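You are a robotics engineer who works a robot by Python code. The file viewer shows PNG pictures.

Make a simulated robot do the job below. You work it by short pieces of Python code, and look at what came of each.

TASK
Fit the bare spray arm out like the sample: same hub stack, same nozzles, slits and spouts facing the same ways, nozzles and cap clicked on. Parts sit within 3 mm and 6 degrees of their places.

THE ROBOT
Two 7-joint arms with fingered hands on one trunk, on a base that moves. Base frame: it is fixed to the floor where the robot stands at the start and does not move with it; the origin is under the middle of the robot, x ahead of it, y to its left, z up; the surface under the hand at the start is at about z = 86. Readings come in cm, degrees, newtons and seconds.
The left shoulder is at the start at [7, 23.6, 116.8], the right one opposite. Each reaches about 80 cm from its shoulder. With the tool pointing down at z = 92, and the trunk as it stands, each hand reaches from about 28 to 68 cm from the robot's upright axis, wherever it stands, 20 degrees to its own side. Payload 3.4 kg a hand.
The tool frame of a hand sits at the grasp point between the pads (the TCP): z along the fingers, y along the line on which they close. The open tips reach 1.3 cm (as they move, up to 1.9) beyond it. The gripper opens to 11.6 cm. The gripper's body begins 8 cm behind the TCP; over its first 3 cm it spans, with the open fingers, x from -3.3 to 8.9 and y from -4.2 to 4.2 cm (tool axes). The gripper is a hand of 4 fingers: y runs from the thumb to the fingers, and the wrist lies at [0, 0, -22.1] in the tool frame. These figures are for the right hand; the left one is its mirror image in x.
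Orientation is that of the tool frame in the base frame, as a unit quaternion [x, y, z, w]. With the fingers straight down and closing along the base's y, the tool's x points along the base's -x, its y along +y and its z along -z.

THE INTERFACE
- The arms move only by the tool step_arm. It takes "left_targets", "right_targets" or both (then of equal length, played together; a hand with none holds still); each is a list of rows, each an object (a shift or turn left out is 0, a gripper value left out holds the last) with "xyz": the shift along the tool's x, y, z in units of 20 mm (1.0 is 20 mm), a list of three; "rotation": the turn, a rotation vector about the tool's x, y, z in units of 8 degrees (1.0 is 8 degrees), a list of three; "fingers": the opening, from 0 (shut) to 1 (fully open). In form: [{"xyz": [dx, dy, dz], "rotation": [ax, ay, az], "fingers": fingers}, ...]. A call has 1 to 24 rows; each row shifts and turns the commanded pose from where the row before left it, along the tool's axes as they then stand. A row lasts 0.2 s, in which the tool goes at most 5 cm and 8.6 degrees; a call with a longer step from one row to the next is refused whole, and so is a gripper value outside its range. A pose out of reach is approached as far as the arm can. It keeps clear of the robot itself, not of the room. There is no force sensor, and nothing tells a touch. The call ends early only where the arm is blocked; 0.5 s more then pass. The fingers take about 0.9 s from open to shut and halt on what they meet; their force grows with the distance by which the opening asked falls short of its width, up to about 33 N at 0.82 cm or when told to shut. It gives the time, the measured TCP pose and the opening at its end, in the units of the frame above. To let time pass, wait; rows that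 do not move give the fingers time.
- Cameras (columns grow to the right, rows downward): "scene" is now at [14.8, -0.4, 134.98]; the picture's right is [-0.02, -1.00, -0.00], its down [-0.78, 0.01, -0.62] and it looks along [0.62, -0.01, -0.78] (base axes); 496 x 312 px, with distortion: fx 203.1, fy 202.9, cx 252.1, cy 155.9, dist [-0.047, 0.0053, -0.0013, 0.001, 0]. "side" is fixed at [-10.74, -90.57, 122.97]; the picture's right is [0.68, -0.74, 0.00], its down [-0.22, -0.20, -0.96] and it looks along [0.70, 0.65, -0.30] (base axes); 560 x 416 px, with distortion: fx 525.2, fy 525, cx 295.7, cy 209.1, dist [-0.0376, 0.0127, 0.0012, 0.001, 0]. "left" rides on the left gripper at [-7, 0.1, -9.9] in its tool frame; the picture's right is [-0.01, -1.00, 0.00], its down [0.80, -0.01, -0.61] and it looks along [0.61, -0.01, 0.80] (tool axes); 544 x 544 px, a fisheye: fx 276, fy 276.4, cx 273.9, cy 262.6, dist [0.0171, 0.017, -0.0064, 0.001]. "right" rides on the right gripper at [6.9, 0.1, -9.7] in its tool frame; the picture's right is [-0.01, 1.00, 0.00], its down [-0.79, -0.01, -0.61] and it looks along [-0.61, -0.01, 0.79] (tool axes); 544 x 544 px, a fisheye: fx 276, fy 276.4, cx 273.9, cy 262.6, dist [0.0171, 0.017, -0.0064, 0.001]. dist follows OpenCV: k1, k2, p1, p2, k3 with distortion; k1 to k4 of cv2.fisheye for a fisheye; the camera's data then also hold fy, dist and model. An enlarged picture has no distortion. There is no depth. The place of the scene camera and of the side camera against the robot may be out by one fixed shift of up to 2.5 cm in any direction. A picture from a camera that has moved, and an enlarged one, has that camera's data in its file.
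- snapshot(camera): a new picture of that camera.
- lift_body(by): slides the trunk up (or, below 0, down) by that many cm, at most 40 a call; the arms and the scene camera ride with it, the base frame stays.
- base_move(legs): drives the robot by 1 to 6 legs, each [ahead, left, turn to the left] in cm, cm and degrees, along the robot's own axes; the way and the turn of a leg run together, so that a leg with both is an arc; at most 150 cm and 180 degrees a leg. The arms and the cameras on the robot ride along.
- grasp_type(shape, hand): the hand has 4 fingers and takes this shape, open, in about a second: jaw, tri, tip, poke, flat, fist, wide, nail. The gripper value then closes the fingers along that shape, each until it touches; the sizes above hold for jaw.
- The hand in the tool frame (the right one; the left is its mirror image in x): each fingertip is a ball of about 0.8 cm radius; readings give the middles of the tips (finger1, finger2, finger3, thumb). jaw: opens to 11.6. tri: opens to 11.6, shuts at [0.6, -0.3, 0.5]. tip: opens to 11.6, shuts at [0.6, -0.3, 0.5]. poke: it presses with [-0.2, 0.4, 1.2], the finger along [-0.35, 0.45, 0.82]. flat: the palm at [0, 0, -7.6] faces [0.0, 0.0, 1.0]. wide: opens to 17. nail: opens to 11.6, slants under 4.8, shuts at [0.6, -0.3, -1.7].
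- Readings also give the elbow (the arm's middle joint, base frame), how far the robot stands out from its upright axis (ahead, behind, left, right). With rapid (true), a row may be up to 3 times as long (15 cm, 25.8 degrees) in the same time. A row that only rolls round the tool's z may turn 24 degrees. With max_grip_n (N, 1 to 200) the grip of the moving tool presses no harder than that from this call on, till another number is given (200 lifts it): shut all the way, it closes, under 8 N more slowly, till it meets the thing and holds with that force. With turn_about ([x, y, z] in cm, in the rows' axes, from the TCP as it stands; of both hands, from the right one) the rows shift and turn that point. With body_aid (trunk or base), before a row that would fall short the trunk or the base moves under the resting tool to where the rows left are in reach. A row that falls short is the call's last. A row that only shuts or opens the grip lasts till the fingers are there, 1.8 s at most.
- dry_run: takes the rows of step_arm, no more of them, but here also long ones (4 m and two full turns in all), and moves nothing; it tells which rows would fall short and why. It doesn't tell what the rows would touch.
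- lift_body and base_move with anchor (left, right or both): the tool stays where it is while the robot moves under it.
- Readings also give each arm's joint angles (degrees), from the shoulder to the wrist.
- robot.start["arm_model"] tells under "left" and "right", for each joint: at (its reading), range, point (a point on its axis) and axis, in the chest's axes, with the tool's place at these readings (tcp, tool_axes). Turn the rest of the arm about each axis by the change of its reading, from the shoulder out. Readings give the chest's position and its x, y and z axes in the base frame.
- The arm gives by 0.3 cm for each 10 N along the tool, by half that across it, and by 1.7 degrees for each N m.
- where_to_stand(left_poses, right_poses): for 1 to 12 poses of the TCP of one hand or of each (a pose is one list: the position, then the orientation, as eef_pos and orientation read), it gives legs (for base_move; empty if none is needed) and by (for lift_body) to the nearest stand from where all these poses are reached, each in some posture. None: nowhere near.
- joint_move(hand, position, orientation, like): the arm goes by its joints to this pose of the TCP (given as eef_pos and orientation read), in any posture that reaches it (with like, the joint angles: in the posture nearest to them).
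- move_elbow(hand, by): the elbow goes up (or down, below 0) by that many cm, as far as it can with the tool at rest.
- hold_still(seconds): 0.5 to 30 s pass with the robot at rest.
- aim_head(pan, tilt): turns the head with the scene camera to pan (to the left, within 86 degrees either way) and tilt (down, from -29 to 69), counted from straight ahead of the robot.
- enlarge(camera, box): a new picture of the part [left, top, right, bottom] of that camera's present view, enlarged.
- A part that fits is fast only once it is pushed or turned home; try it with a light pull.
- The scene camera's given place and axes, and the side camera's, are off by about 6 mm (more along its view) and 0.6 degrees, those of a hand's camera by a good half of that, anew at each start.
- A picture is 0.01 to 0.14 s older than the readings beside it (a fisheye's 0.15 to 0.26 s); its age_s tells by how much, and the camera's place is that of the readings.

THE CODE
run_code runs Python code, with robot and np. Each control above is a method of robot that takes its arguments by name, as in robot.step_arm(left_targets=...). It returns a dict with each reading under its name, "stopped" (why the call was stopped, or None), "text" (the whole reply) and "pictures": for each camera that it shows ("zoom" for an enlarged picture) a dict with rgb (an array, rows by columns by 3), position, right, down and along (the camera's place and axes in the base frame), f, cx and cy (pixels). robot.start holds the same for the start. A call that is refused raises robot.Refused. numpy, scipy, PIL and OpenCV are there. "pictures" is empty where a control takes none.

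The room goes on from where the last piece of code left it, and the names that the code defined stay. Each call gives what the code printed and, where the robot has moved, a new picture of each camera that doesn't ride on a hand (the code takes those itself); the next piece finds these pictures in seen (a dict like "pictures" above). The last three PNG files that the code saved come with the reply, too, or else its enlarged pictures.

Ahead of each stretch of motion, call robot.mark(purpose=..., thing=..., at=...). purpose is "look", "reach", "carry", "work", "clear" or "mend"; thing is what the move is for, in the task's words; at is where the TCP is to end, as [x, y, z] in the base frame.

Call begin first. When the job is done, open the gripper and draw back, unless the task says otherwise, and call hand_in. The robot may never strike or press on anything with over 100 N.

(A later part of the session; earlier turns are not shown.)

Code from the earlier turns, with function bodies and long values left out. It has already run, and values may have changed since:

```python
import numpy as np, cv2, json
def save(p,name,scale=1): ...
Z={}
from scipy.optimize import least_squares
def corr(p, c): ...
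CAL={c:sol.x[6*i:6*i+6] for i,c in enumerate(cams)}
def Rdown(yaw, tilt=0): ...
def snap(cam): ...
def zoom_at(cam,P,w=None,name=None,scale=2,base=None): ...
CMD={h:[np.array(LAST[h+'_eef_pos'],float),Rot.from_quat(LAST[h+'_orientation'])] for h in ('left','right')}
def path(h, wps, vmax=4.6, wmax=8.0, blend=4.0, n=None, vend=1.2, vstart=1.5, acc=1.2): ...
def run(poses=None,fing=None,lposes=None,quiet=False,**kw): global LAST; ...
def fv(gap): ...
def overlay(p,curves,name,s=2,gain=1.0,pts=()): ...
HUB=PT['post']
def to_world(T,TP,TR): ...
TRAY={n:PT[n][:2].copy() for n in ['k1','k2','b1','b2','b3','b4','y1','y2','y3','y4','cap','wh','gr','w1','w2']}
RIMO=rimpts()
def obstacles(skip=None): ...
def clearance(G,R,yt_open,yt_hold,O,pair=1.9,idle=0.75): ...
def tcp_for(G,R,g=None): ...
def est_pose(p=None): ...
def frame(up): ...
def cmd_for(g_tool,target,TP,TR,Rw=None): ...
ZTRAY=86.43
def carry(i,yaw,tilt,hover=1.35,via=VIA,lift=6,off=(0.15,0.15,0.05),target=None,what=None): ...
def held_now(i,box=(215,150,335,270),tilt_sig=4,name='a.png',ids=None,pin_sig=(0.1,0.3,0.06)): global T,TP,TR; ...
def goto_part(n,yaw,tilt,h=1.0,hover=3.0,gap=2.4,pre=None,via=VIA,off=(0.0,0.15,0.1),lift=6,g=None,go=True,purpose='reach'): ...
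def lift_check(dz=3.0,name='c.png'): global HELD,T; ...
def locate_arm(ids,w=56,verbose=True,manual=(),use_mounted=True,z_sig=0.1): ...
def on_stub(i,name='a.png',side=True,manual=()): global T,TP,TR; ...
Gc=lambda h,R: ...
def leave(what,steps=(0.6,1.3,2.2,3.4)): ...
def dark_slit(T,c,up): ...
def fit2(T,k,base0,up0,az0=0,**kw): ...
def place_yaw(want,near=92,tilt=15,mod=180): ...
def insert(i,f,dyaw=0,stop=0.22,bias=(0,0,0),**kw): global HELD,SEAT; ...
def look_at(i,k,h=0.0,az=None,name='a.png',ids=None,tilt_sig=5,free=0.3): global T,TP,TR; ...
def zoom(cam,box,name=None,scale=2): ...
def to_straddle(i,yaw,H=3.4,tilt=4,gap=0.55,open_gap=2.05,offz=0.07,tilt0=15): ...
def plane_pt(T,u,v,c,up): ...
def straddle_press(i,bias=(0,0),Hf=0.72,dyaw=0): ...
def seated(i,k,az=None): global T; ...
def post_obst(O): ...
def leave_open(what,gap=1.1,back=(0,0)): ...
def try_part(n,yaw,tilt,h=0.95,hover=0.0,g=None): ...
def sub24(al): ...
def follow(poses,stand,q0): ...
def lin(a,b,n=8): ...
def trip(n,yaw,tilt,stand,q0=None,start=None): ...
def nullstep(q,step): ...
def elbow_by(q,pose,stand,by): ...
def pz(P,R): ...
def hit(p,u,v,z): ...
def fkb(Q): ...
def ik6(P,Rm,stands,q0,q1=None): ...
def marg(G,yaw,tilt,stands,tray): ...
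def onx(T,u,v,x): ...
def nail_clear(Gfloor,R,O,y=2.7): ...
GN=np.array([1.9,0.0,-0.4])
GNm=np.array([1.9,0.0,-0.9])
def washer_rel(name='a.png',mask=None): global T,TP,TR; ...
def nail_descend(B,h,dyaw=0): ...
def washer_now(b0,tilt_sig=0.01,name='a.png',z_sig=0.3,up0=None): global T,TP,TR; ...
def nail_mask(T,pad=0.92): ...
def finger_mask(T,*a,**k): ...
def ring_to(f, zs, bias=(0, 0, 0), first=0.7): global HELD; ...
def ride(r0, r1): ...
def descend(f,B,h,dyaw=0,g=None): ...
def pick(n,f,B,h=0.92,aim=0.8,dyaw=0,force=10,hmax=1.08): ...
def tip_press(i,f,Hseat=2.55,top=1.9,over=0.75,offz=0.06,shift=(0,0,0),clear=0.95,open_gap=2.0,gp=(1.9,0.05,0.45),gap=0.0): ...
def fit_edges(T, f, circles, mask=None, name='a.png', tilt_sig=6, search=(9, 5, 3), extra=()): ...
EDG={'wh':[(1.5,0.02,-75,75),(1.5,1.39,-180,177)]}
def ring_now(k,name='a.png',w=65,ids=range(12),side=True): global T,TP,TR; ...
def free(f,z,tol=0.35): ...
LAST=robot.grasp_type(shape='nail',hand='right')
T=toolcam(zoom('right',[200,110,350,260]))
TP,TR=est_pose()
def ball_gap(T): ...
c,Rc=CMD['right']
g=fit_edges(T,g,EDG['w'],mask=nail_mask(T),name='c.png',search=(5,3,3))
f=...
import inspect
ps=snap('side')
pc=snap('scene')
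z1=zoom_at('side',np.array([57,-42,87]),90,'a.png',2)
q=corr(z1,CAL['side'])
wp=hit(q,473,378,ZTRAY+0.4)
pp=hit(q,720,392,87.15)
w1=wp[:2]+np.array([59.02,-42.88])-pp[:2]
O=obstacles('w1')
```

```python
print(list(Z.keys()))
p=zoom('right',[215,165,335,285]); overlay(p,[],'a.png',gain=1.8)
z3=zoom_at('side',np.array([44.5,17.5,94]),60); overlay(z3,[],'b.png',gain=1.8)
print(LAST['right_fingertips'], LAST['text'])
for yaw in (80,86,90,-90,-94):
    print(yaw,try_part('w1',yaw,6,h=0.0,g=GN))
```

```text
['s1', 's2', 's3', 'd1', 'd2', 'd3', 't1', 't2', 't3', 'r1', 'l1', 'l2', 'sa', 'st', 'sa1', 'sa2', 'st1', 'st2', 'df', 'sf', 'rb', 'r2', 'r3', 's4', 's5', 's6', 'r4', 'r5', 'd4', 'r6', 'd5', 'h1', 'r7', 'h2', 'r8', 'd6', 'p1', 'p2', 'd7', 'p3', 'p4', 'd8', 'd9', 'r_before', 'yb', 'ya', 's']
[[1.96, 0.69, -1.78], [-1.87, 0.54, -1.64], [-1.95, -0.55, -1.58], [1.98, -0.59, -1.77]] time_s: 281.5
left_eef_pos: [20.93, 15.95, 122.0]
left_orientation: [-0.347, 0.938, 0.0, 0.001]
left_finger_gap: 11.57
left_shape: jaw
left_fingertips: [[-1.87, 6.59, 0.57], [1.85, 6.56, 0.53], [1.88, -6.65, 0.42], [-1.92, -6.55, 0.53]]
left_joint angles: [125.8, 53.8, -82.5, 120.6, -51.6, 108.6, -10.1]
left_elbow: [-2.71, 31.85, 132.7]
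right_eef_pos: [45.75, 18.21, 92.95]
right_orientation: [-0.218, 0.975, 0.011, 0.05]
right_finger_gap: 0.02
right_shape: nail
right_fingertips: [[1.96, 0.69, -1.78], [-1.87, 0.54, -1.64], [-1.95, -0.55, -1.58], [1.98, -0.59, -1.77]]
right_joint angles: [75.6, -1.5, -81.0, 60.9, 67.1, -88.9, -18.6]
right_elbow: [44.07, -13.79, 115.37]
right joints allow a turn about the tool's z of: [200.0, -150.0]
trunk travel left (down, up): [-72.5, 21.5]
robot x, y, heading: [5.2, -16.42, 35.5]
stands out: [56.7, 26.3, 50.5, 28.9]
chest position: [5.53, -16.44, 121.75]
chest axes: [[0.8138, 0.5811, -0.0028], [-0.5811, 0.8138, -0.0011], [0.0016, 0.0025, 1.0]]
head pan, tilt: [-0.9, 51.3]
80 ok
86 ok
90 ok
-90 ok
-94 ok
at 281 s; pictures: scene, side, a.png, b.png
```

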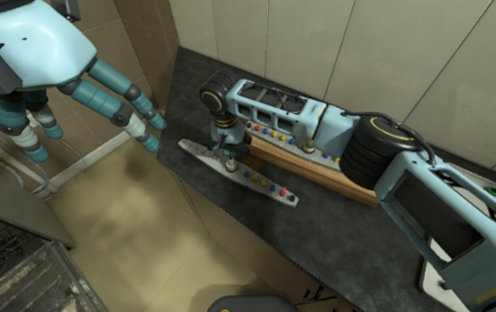

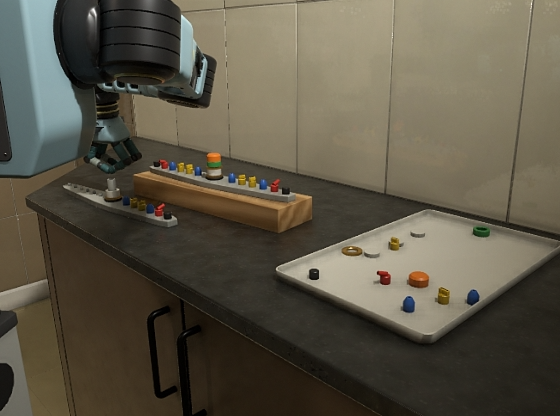

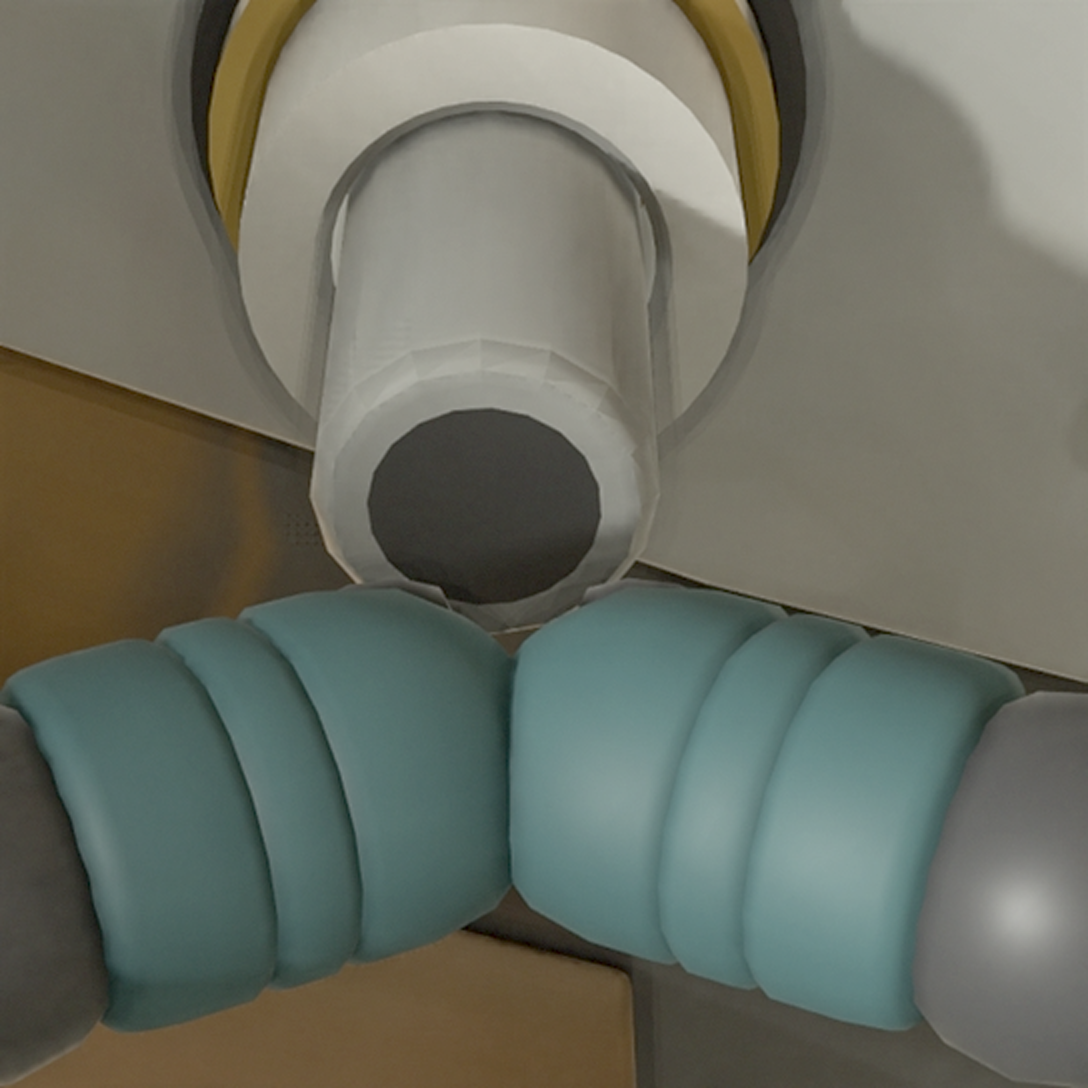

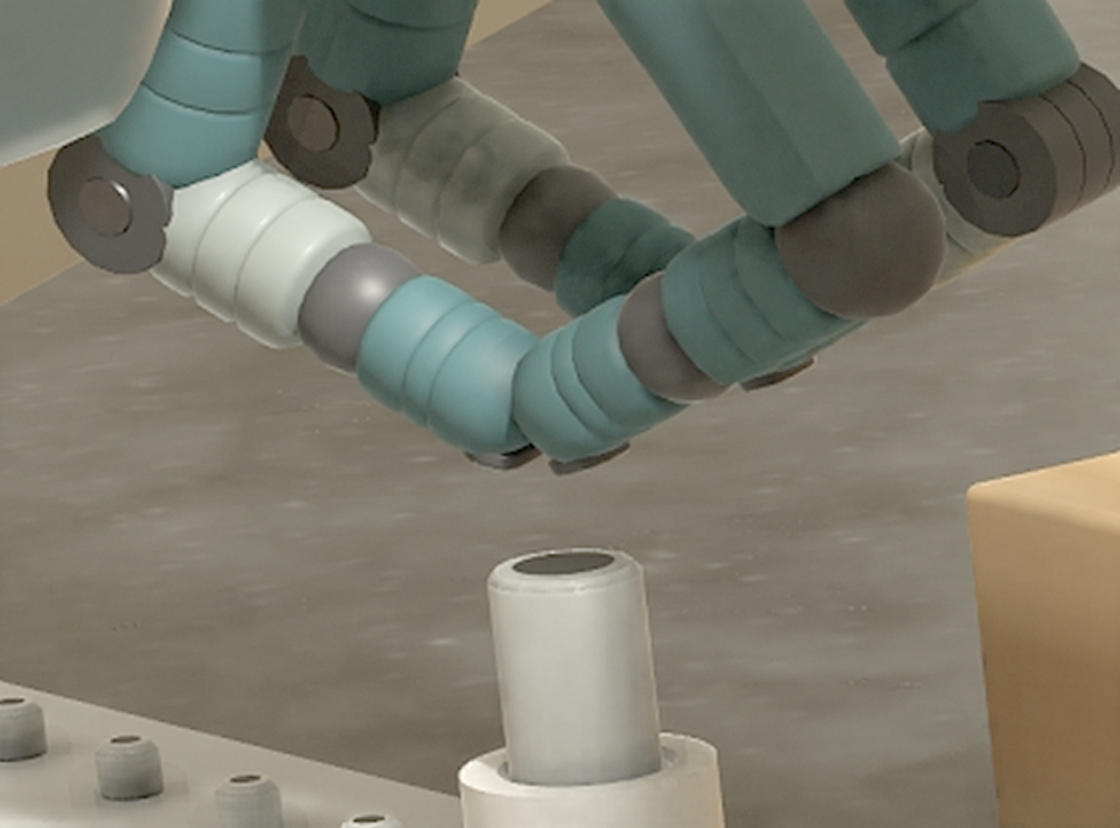

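```python
c,Rc=CMD['right']
pre=([(c+[0,0,z],Rc) for z in (0.8,2.0)],[None]*2)
ok=goto_part('w1',86.7,6,h=0.0,hover=2.9,gap=4.45,pre=pre,lift=3,g=GN,off=(0.1,0.2,0.1),purpose='mend')
print(ok, LAST['right_fingertips'],LAST['right_finger_gap'])
TP,TR=est_pose(); b0=TR.inv().apply(np.array([*TRAY['w1'],ZTRAY])-TP)
f,d=washer_now(b0,z_sig=0.1)
save(snap('right'),'b.png',2)
```

```text
t 287.0 stopped None pos [58.0, -37.65, 89.3] err [0.2  0.23 0.27] yaw,lean (np.float64(86.76), array([0.41, 5.74])) gap 4.46 q [61.4, 108.6, -87.3, 116.3, 91.5, -59.7, -134.7] elbow [35.98, -56.77, 124.69] chest z 121.97
  tips [[1.96, 2.77, -1.37], [-1.92, 2.71, -1.37], [-1.91, -2.81, -1.38], [1.96, -2.78, -1.5]]
True [[1.96, 2.77, -1.37], [-1.92, 2.71, -1.37], [-1.91, -2.81, -1.38], [1.96, -2.78, -1.5]] 4.46
w base [2.597 0.281 2.513] shift [ 0.291 -0.248  0.1  ] tilt [0. 0.] az 0.0 n 195 med|e| 0.14
nails rel. washer base [-0.351  0.274  2.966] world [ 57.522 -39.884  86.53 ] lean [-0. -0.]
at 287 s; pictures: scene, side, a.png, b.png
```

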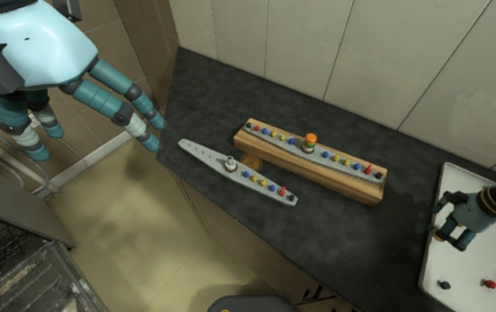

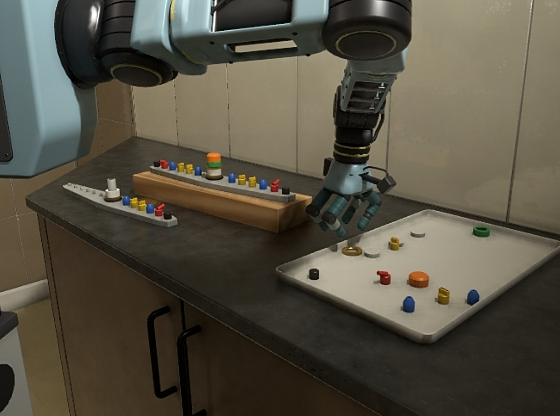

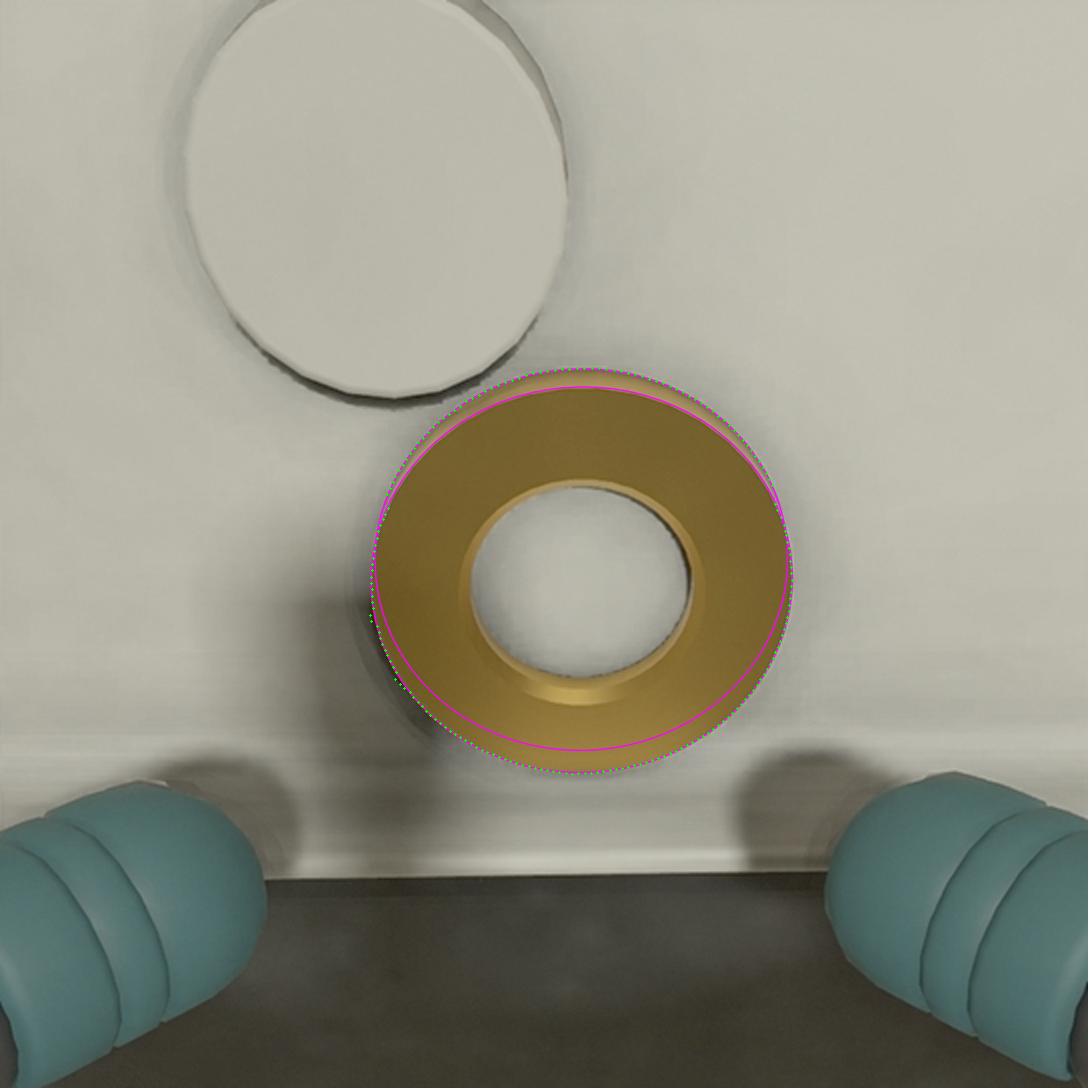

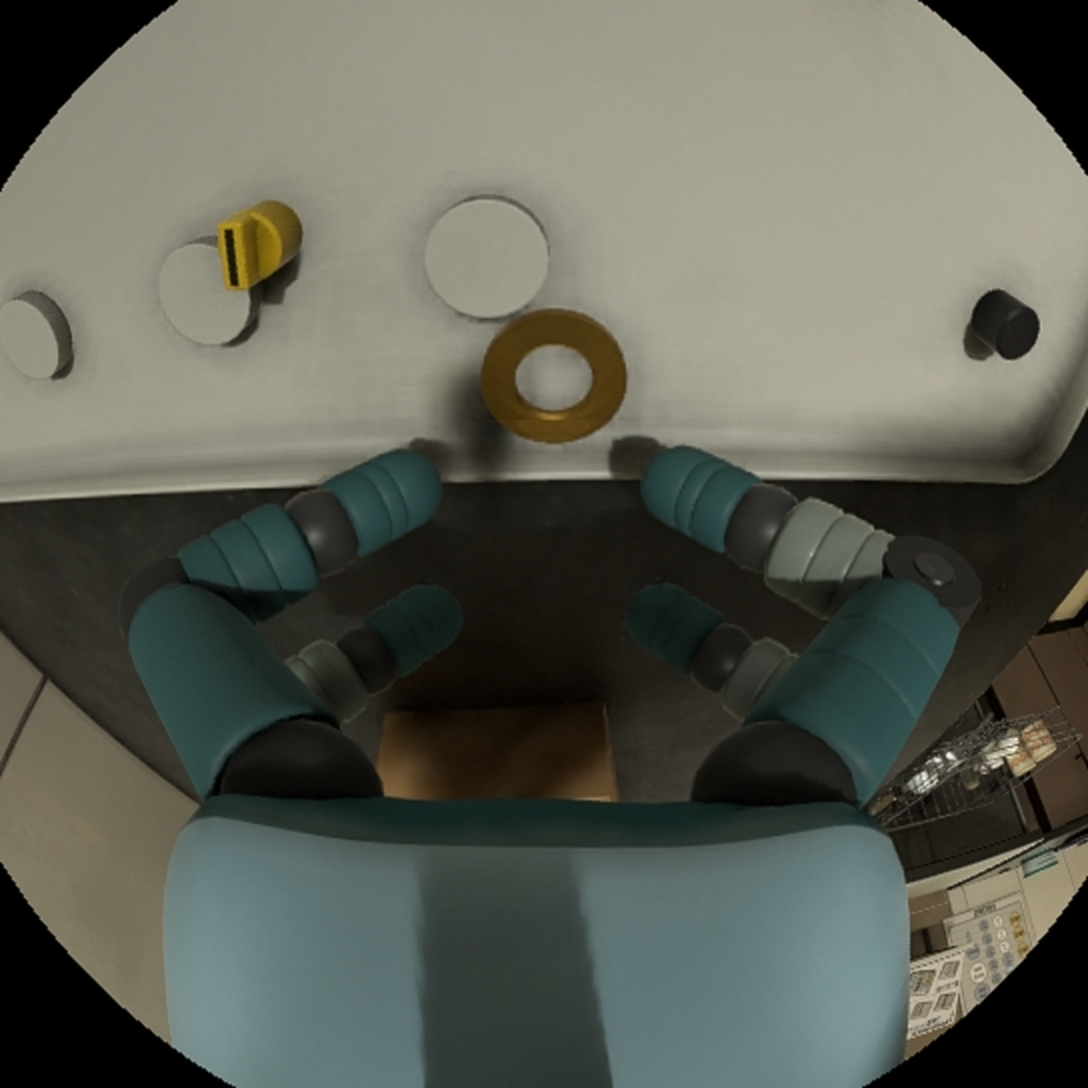

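```python
B=TP+TR.apply(f['b']); Wq=to_world(T,TP,TR)
pts=np.array([hit(Wq,u,v,B[2]+0.72) for u,v in [(185,160),(567,205),(390,398),(240,322),(530,320),(215,70),(545,95)]])
s_=least_squares(lambda x: np.linalg.norm(pts[:,:2]-x[:2],axis=1)-x[2],[59,-43,1.36]); PED=s_.x[:2]; print('pedestal',s_.x,'rel washer',PED-B[:2])
PEDREL=PED-B[:2]; BW=B.copy()
robot.mark(purpose='mend',thing='brass washer, picked up again',at=[float(x) for x in CMD['right'][0]-[0,0,3]])
nail_descend(B,-0.08)
up=TR.inv().apply([0,0,1])
f,d=washer_now(GNm-0.42*up,z_sig=0.2); print(LAST['right_fingertips'],f['b'])
```

```text
pedestal [ 58.756 -43.16    1.333] rel washer [ 1.234 -3.276]
t 288.5 stopped None pos [57.63, -37.99, 86.31] err [0.13 0.22 0.33] yaw,lean (np.float64(86.75), array([0.33, 5.82])) gap 4.46 q [59.0, 106.4, -90.7, 114.1, 89.7, -54.3, -134.7] elbow [36.9, -56.73, 124.18] chest z 121.97
  tips [[1.96, 2.77, -1.37], [-1.92, 2.71, -1.37], [-1.91, -2.81, -1.38], [1.96, -2.78, -1.5]]
w base [ 2.014 -0.104 -0.391] shift [ 0.062  0.105 -0.098] tilt [-0.  0.] az -0.0 n 205 med|e| 0.23
nails rel. washer base [-0.061 -0.104  0.018] world [ 57.594 -40.029  86.467] lean [-0. -0.]
[[1.96, 2.77, -1.37], [-1.92, 2.71, -1.37], [-1.91, -2.81, -1.38], [1.96, -2.78, -1.5]] [ 2.014 -0.104 -0.391]
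at 289 s; pictures: scene, side, a.png
```

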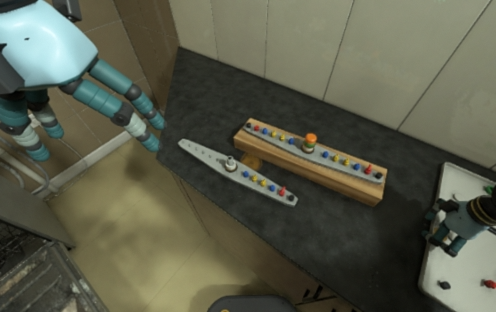

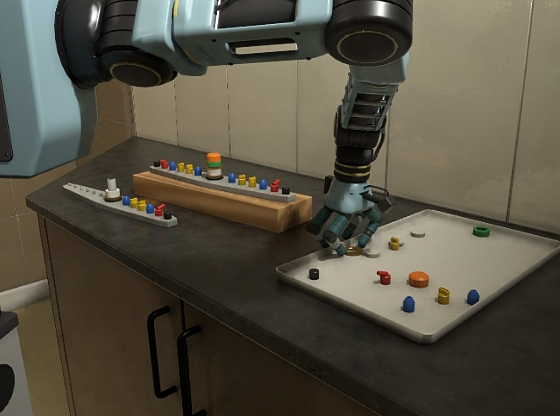

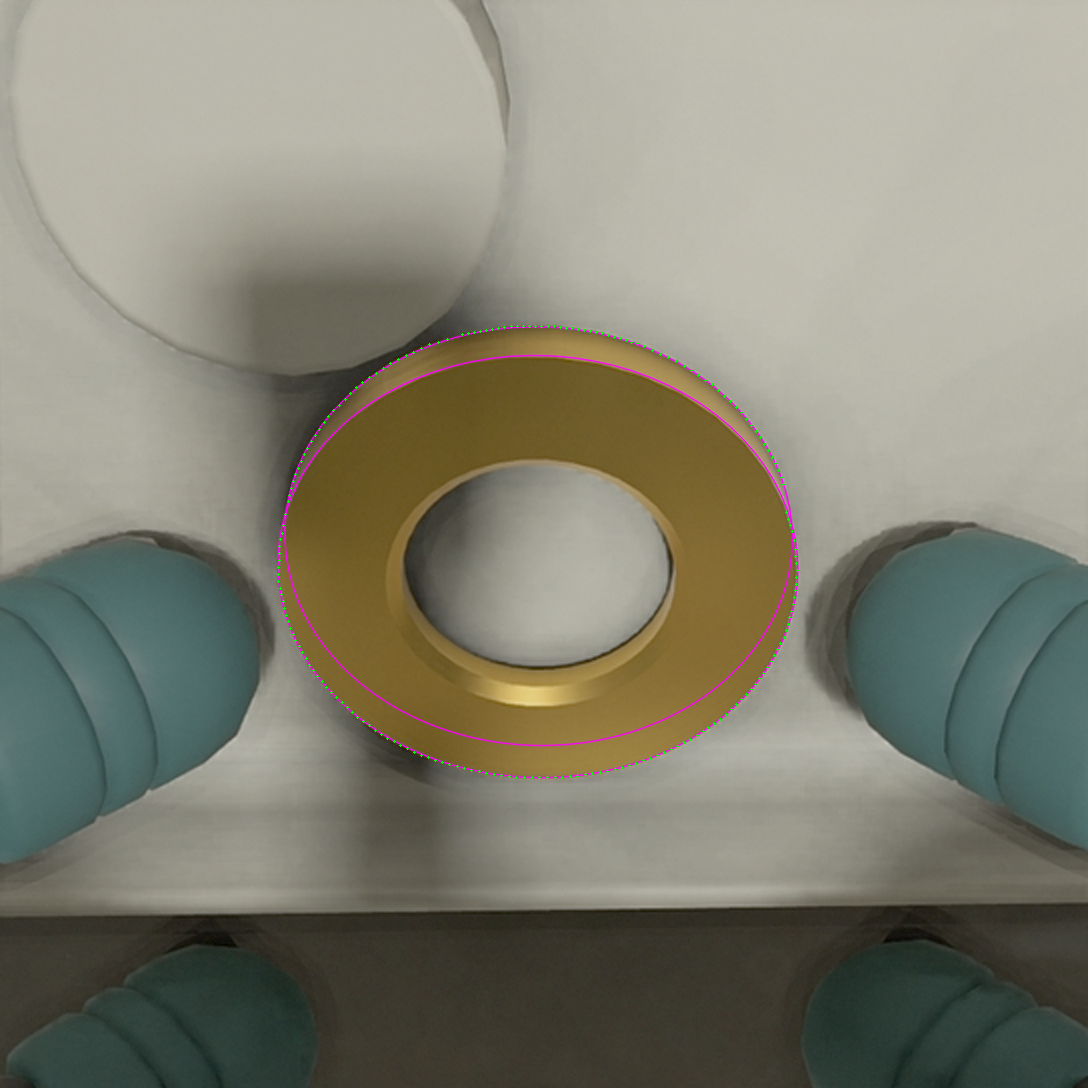

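```python
c,Rc=CMD['right']; dv=TR.apply(frame(f['up'])@np.array([0.06,-0.10,-0.11])*[1,1,1]) 
print(frame(f['up']), dv)
dv=TR.apply(frame(f['up'])@np.array([-d[0],-d[1],-0.11])); print(dv)
run([(c+dv,Rc)],quiet=True)
run([(c+dv,Rc)]*5,[0.0]+[None]*4,max_grip_n=5)
f,d=washer_now(np.array([1.95,0,-0.54]),z_sig=0.2); print(f['b'],'ball gap',ball_gap(T))
```

```text
[[ 0.995  0.    -0.102]
 [-0.    -1.    -0.001]
 [-0.102  0.001 -0.995]] [-0.103 -0.054 -0.11 ]
[ 0.1   -0.067 -0.11 ]
t 291.8 stopped None pos [57.69, -38.05, 86.08] err [0.09 0.23 0.21] yaw,lean (np.float64(86.76), array([0.41, 5.74])) gap 1.41 q [58.9, 106.1, -90.7, 113.7, 89.8, -54.2, -134.9] elbow [37.47, -56.6, 124.44] chest z 121.97
  tips [[1.94, 2.14, -1.77], [-1.98, 0.59, -1.72], [-1.93, -0.73, -1.76], [1.96, -1.87, -1.7]]
w base [ 1.943  0.1   -0.642] shift [ 0.004 -0.1    0.102] tilt [0. 0.] az -0.0 n 148 med|e| 0.21
nails rel. washer base [-0.017  0.099 -0.239] world [ 57.53  -39.996  86.552] lean [-0. -0.]
[ 1.943  0.1   -0.642] ball gap 2.4324509281895192
at 292 s; pictures: scene, side, a.png
```

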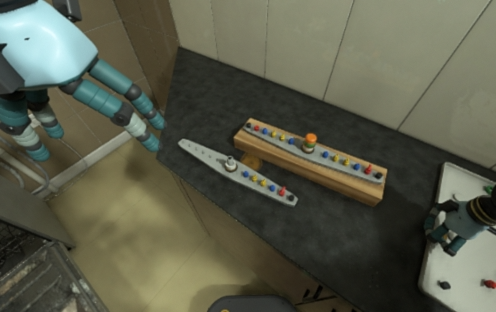

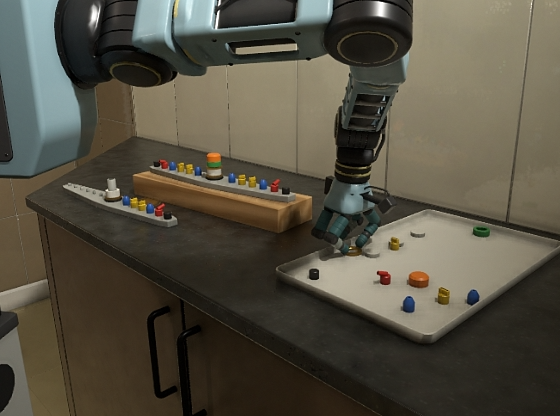

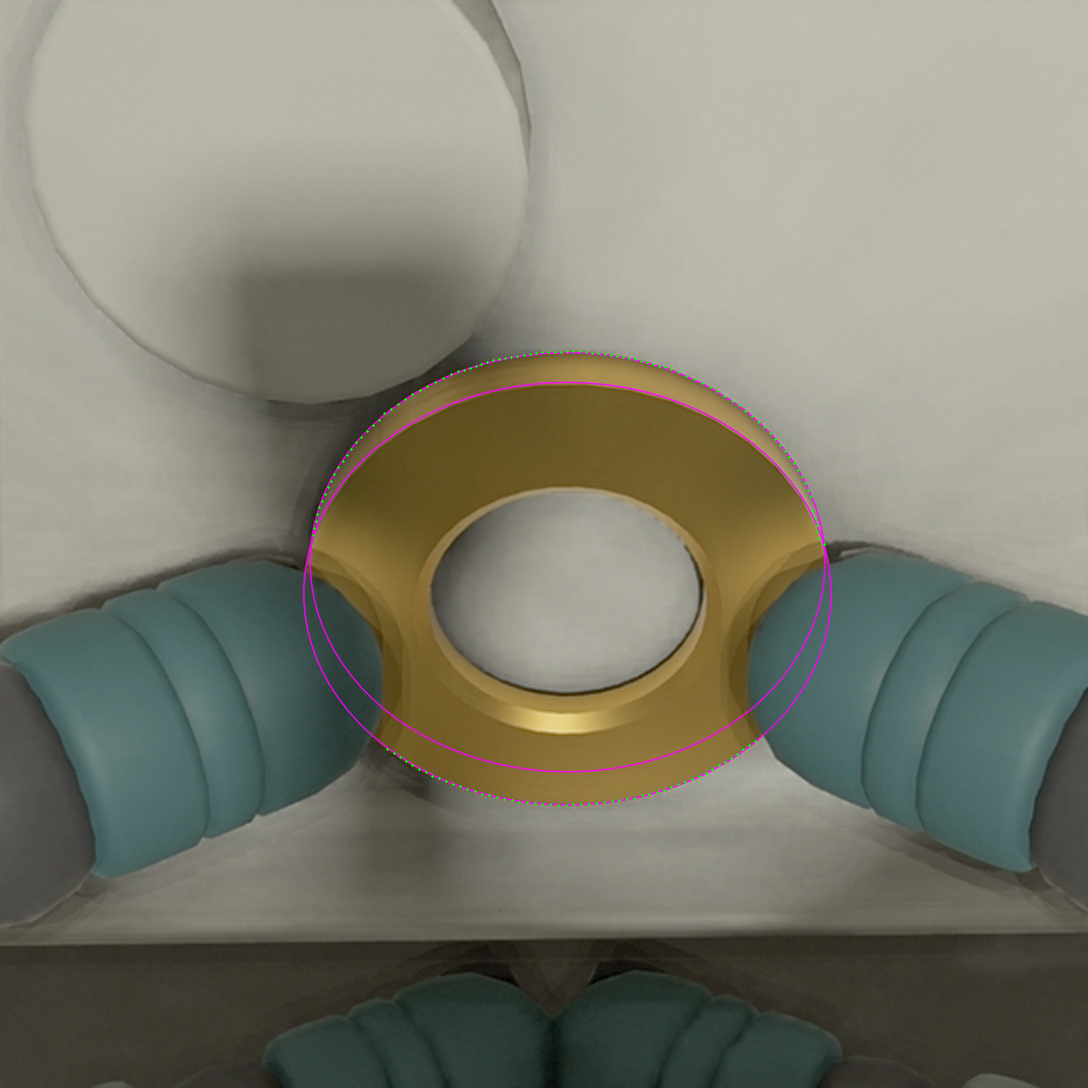

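```python
c,Rc=CMD['right']; c_floor=c.copy(); B0=TP+TR.apply(f['b']); dxy=np.r_[PEDREL,0]
robot.mark(purpose='mend',thing='brass washer, onto the pedestal for a safer grip',at=[float(x) for x in c+dxy+[0,0,0.8]])
run([(c+[0,0,z],Rc) for z in (0.15,0.45,0.95,1.45,1.7)],quiet=True)
f,d=washer_now(np.array([1.95,0.1,-0.56]),z_sig=0.5,tilt_sig=4); bg=ball_gap(T); print(f['b'],'ball gap',bg)
if f['err']<0.6 and abs(f['b'][2]+0.56)<0.2 and 2.25<bg<2.6:
    pp=path('right',[(c+dxy+[0,0,1.7],Rc),(c+dxy+[0,0,0.85],Rc)],vmax=0.8,vstart=0.3,vend=0.2,acc=0.15,blend=0.8)
    run(pp)
    f,d=washer_now(f['b'],z_sig=0.5,tilt_sig=4,name='b.png'); print(f['b'],'ball gap',ball_gap(T))
    z1=zoom_at('side',np.array([58.8,-42.5,87.5]),70); overlay(z1,[],'c.png',gain=1.2)
```

```text
w base [ 1.926  0.109 -0.608] shift [-0.018 -0.009  0.05 ] tilt [0.743 0.444] az 0.0 n 138 med|e| 0.13
nails rel. washer base [ 0.001  0.112 -0.208] world [ 57.445 -39.999  88.068] lean [-0.768 -0.4  ]
[ 1.926  0.109 -0.608] ball gap 2.41937323502721
t 295.2 stopped None pos [58.93, -41.33, 87.03] err [0.09 0.23 0.31] yaw,lean (np.float64(86.76), array([0.41, 5.9 ])) gap 1.41 q [58.9, 108.6, -90.3, 109.5, 94.8, -54.8, -143.1] elbow [36.2, -56.67, 124.99] chest z 121.97
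  tips [[1.94, 2.14, -1.77], [-1.98, 0.59, -1.72], [-1.93, -0.73, -1.76], [1.96, -1.87, -1.7]]
w base [ 1.923  0.109 -0.59 ] shift [-0.005 -0.    -0.018] tilt [0.625 0.437] az 0.0 n 136 med|e| 0.12
nails rel. washer base [ 0.006  0.112 -0.19 ] world [ 58.723 -43.229  87.366] lean [-0.649 -0.401]
[ 1.923  0.109 -0.59 ] ball gap 2.417872196911422
at 295 s; pictures: scene, side, a.png, b.png, c.png
```

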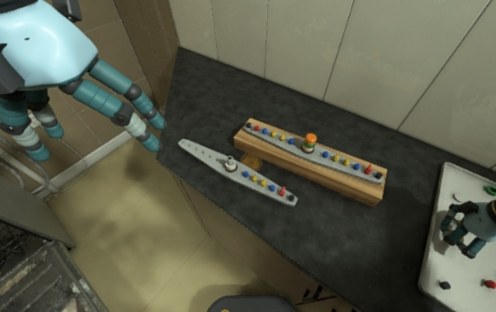

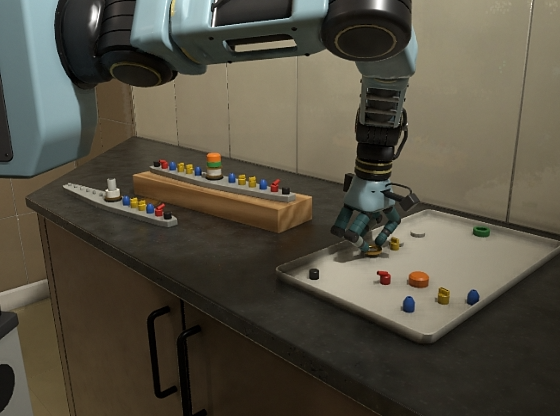

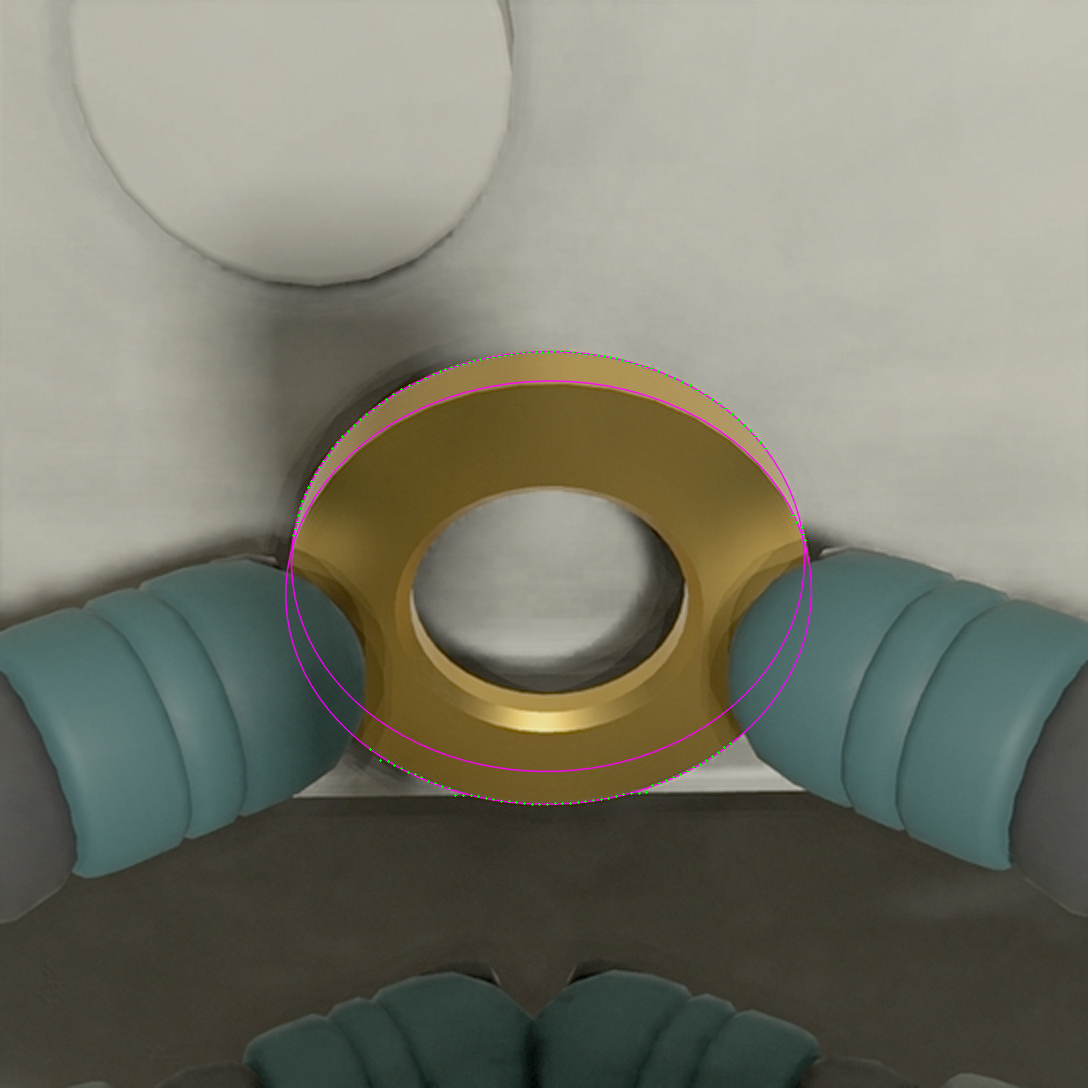

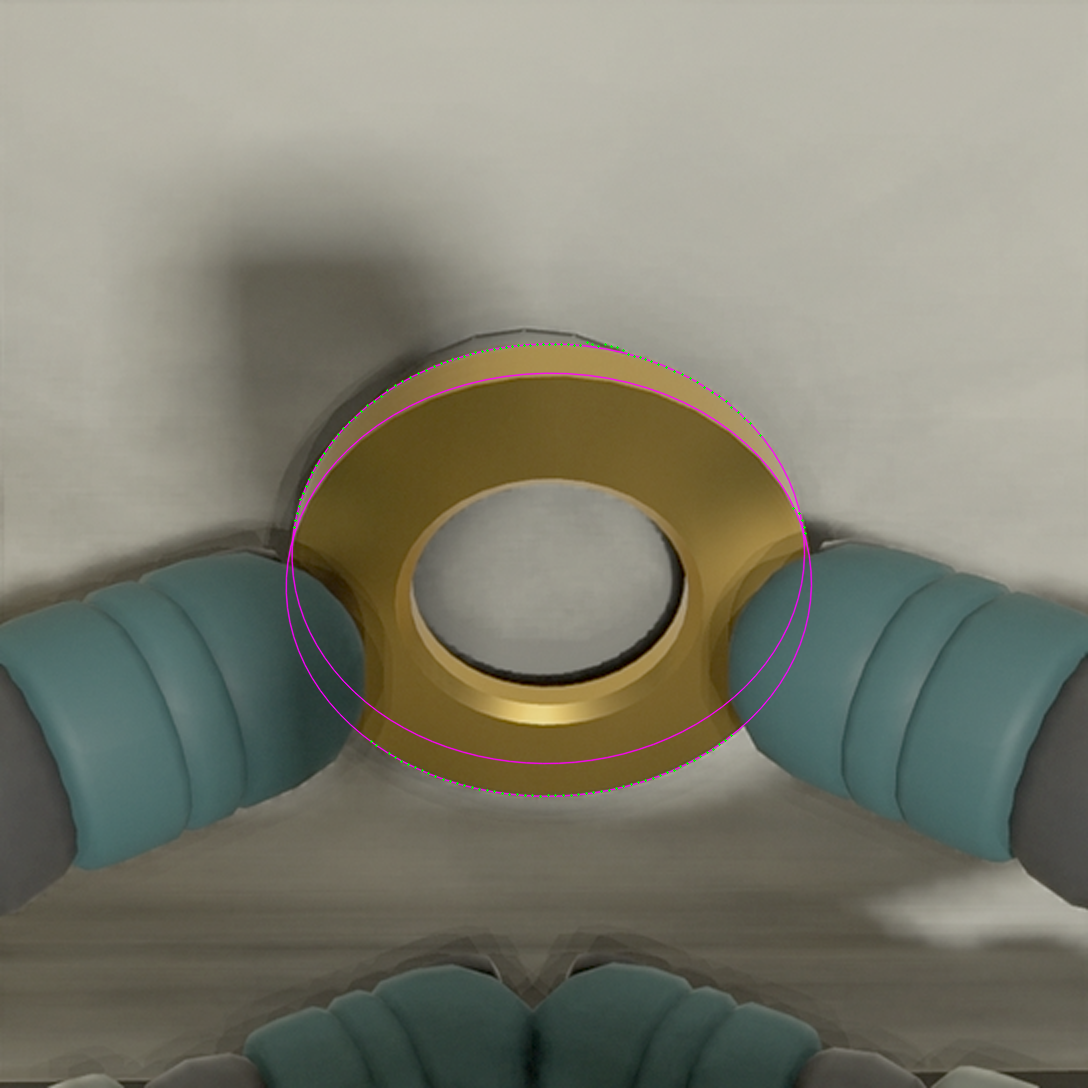

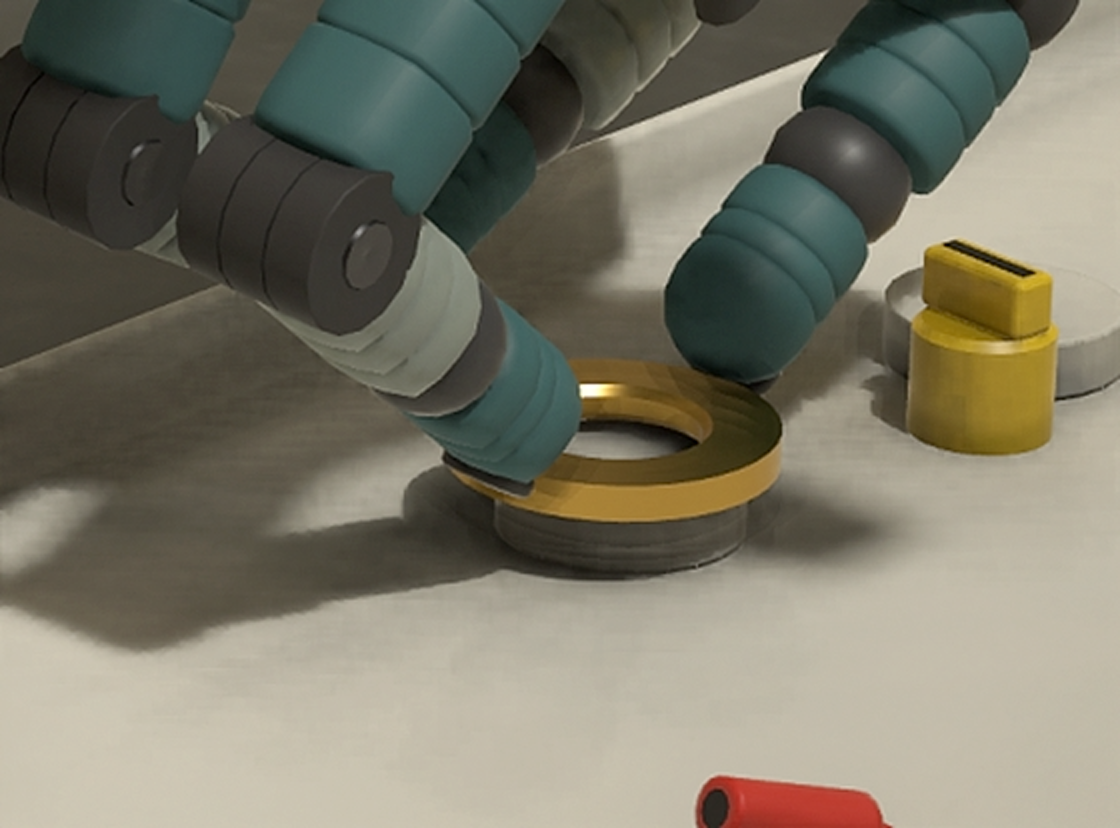

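```python
O=[o for o in obstacles('w1') if not(o[5]=='ped' and abs(o[1][0]-59)<1)]
print(nail_clear([59.0,-42.9,ZTRAY],CMD['right'][1],O,y=2.85))
c,Rc=CMD['right']; dy=TR.apply([0.0,0.09,0]); dy[2]=0
rows=[(c-[0,0,0.12],Rc)]*4+[(c+dy*0.5-[0,0,0.35],Rc),(c+dy-[0,0,0.62],Rc),(c+dy-[0,0,0.8],Rc)]
run(rows,[None,fv(4.55)]+[None]*5)
f,d=washer_now(np.array([1.85,0.0,-1.22]),z_sig=0.3,tilt_sig=1); print(f['b'])
z1=zoom_at('side',np.array([58.8,-42.5,87.5]),70); overlay(z1,[],'c.png',gain=1.2)
```

```text
(0.06, 'y2')
t 297.7 stopped None pos [58.82, -41.25, 86.28] err [0.07 0.3  0.36] yaw,lean (np.float64(86.76), array([0.41, 5.9 ])) gap 4.64 q [58.4, 107.8, -91.1, 109.0, 94.4, -53.6, -142.9] elbow [36.41, -56.91, 124.64] chest z 121.97
  tips [[1.9, 2.83, -1.44], [-1.9, 2.73, -1.4], [-1.91, -2.79, -1.37], [1.9, -2.74, -1.35]]
w base [ 1.904  0.061 -0.955] shift [ 0.026 -0.061 -0.269] tilt [-0.034  0.608] az 0.0 n 200 med|e| 0.18
nails rel. washer base [-0.009  0.061 -0.554] world [ 58.723 -43.249  87.007] lean [-0.001 -0.609]
[ 1.904  0.061 -0.955]
at 298 s; pictures: scene, side, a.png, c.png
```

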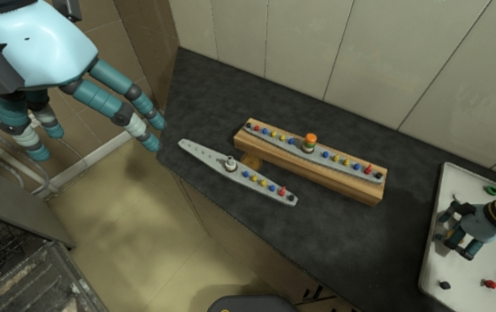

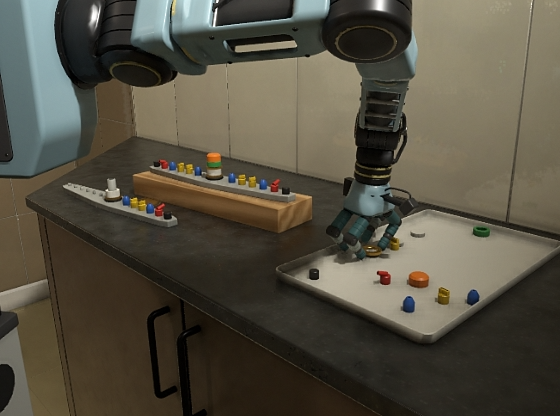

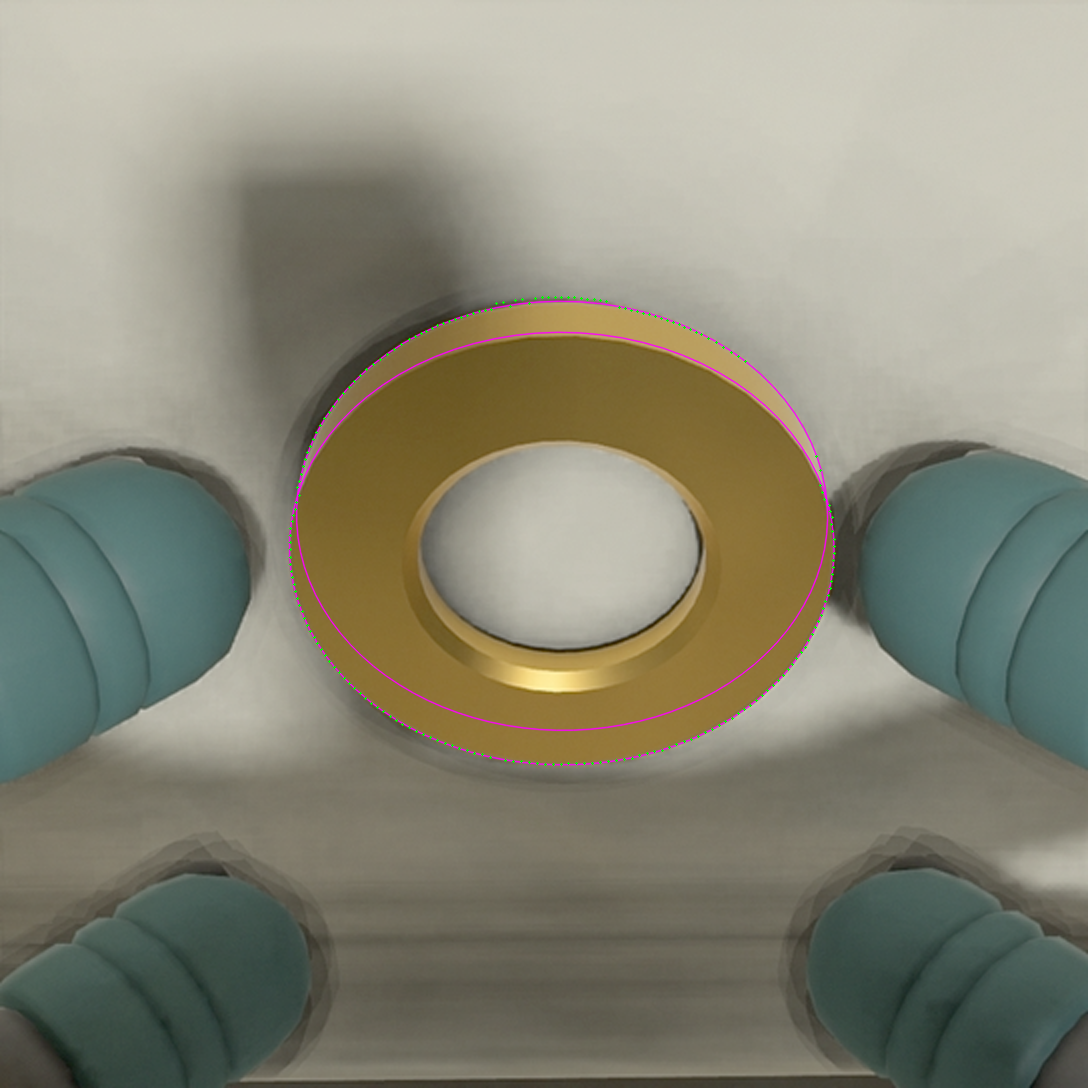

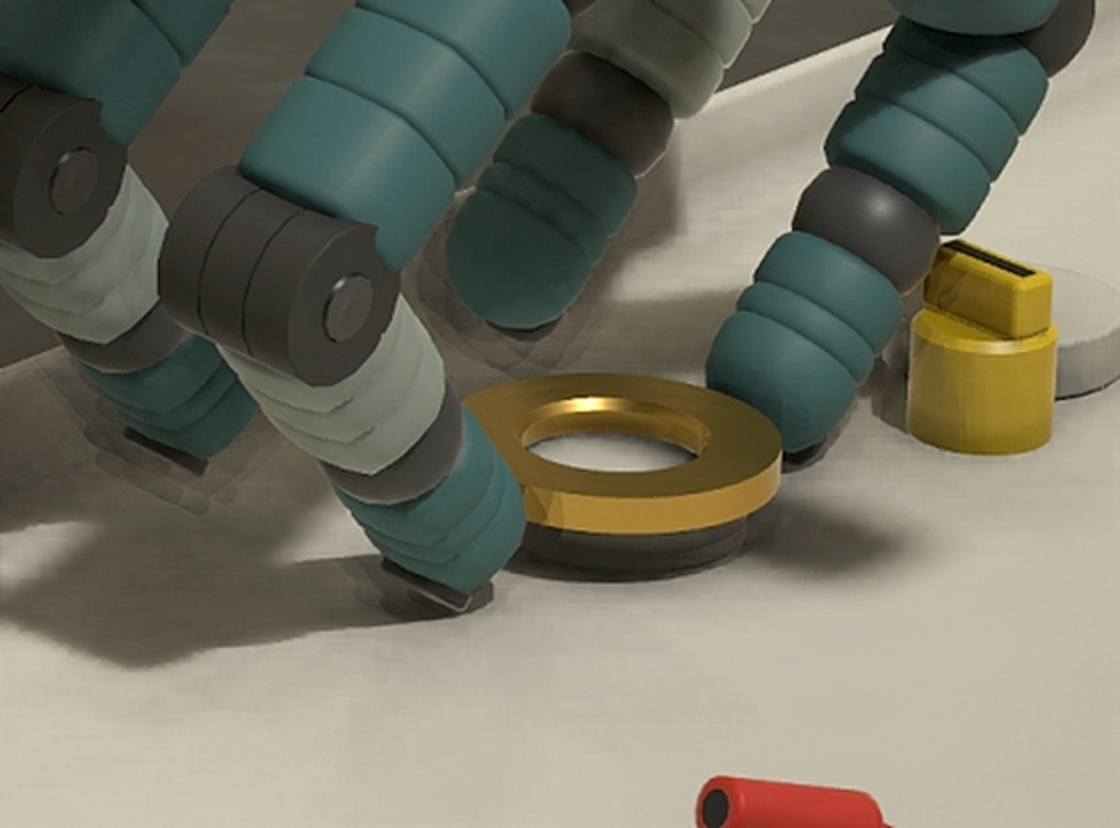

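```python
c,Rc=CMD['right']; c1=c-[0,0,0.07]
run([(c1,Rc)]*4,[0.0]+[None]*3,max_grip_n=8)
f,d=washer_now(np.array([1.9,0.06,-1.1]),z_sig=0.4,tilt_sig=2); print(f['b'],LAST['right_fingertips'])
robot.mark(purpose='carry',thing='brass washer',at=[float(x) for x in c1+[0,0,2]])
run([(c1+[0,0,z],Rc) for z in (0.15,0.4,0.8,1.2)],quiet=True)
f,d=washer_now(f['b'],z_sig=0.5,tilt_sig=4,name='b.png'); print(f['b'],LAST['right_fingertips'])
z1=zoom_at('side',np.array([58.8,-42.5,87.5]),70); overlay(z1,[],'c.png',gain=1.2)
```

```text
t 299.1 stopped None pos [58.71, -41.38, 86.04] err [-0.04  0.17  0.19] yaw,lean (np.float64(86.76), array([0.41, 5.9 ])) gap 2.56 q [58.3, 107.7, -91.2, 108.8, 94.3, -53.4, -143.0] elbow [36.67, -56.92, 124.84] chest z 121.97
  tips [[1.8, 2.56, -1.66], [-1.86, 1.19, -1.62], [-1.86, -1.16, -1.73], [1.89, -2.51, -1.64]]
w base [ 1.831  0.026 -1.312] shift [-0.047  0.033  0.218] tilt [0.029 0.958] az 0.0 n 165 med|e| 0.19
nails rel. washer base [ 0.033  0.027 -0.917] world [ 58.675 -43.292  87.189] lean [-0.084 -0.955]
[ 1.831  0.026 -1.312] [[1.8, 2.56, -1.66], [-1.86, 1.19, -1.62], [-1.86, -1.16, -1.73], [1.89, -2.51, -1.64]]
w base [ 1.836 -0.157 -1.163] shift [-0.011  0.184 -0.148] tilt [-14.299   7.032] az 0.0 n 159 med|e| 0.23
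nails rel. washer base [ 0.071 -0.087 -0.793] world [ 58.923 -43.256  88.231] lean [13.704 -7.722]
[ 1.836 -0.157 -1.163] [[1.91, 2.08, -1.95], [-1.85, 0.59, -1.8], [-1.91, -0.59, -1.75], [1.85, -2.11, -1.71]]
at 301 s; pictures: scene, side, a.png, b.png, c.png
```

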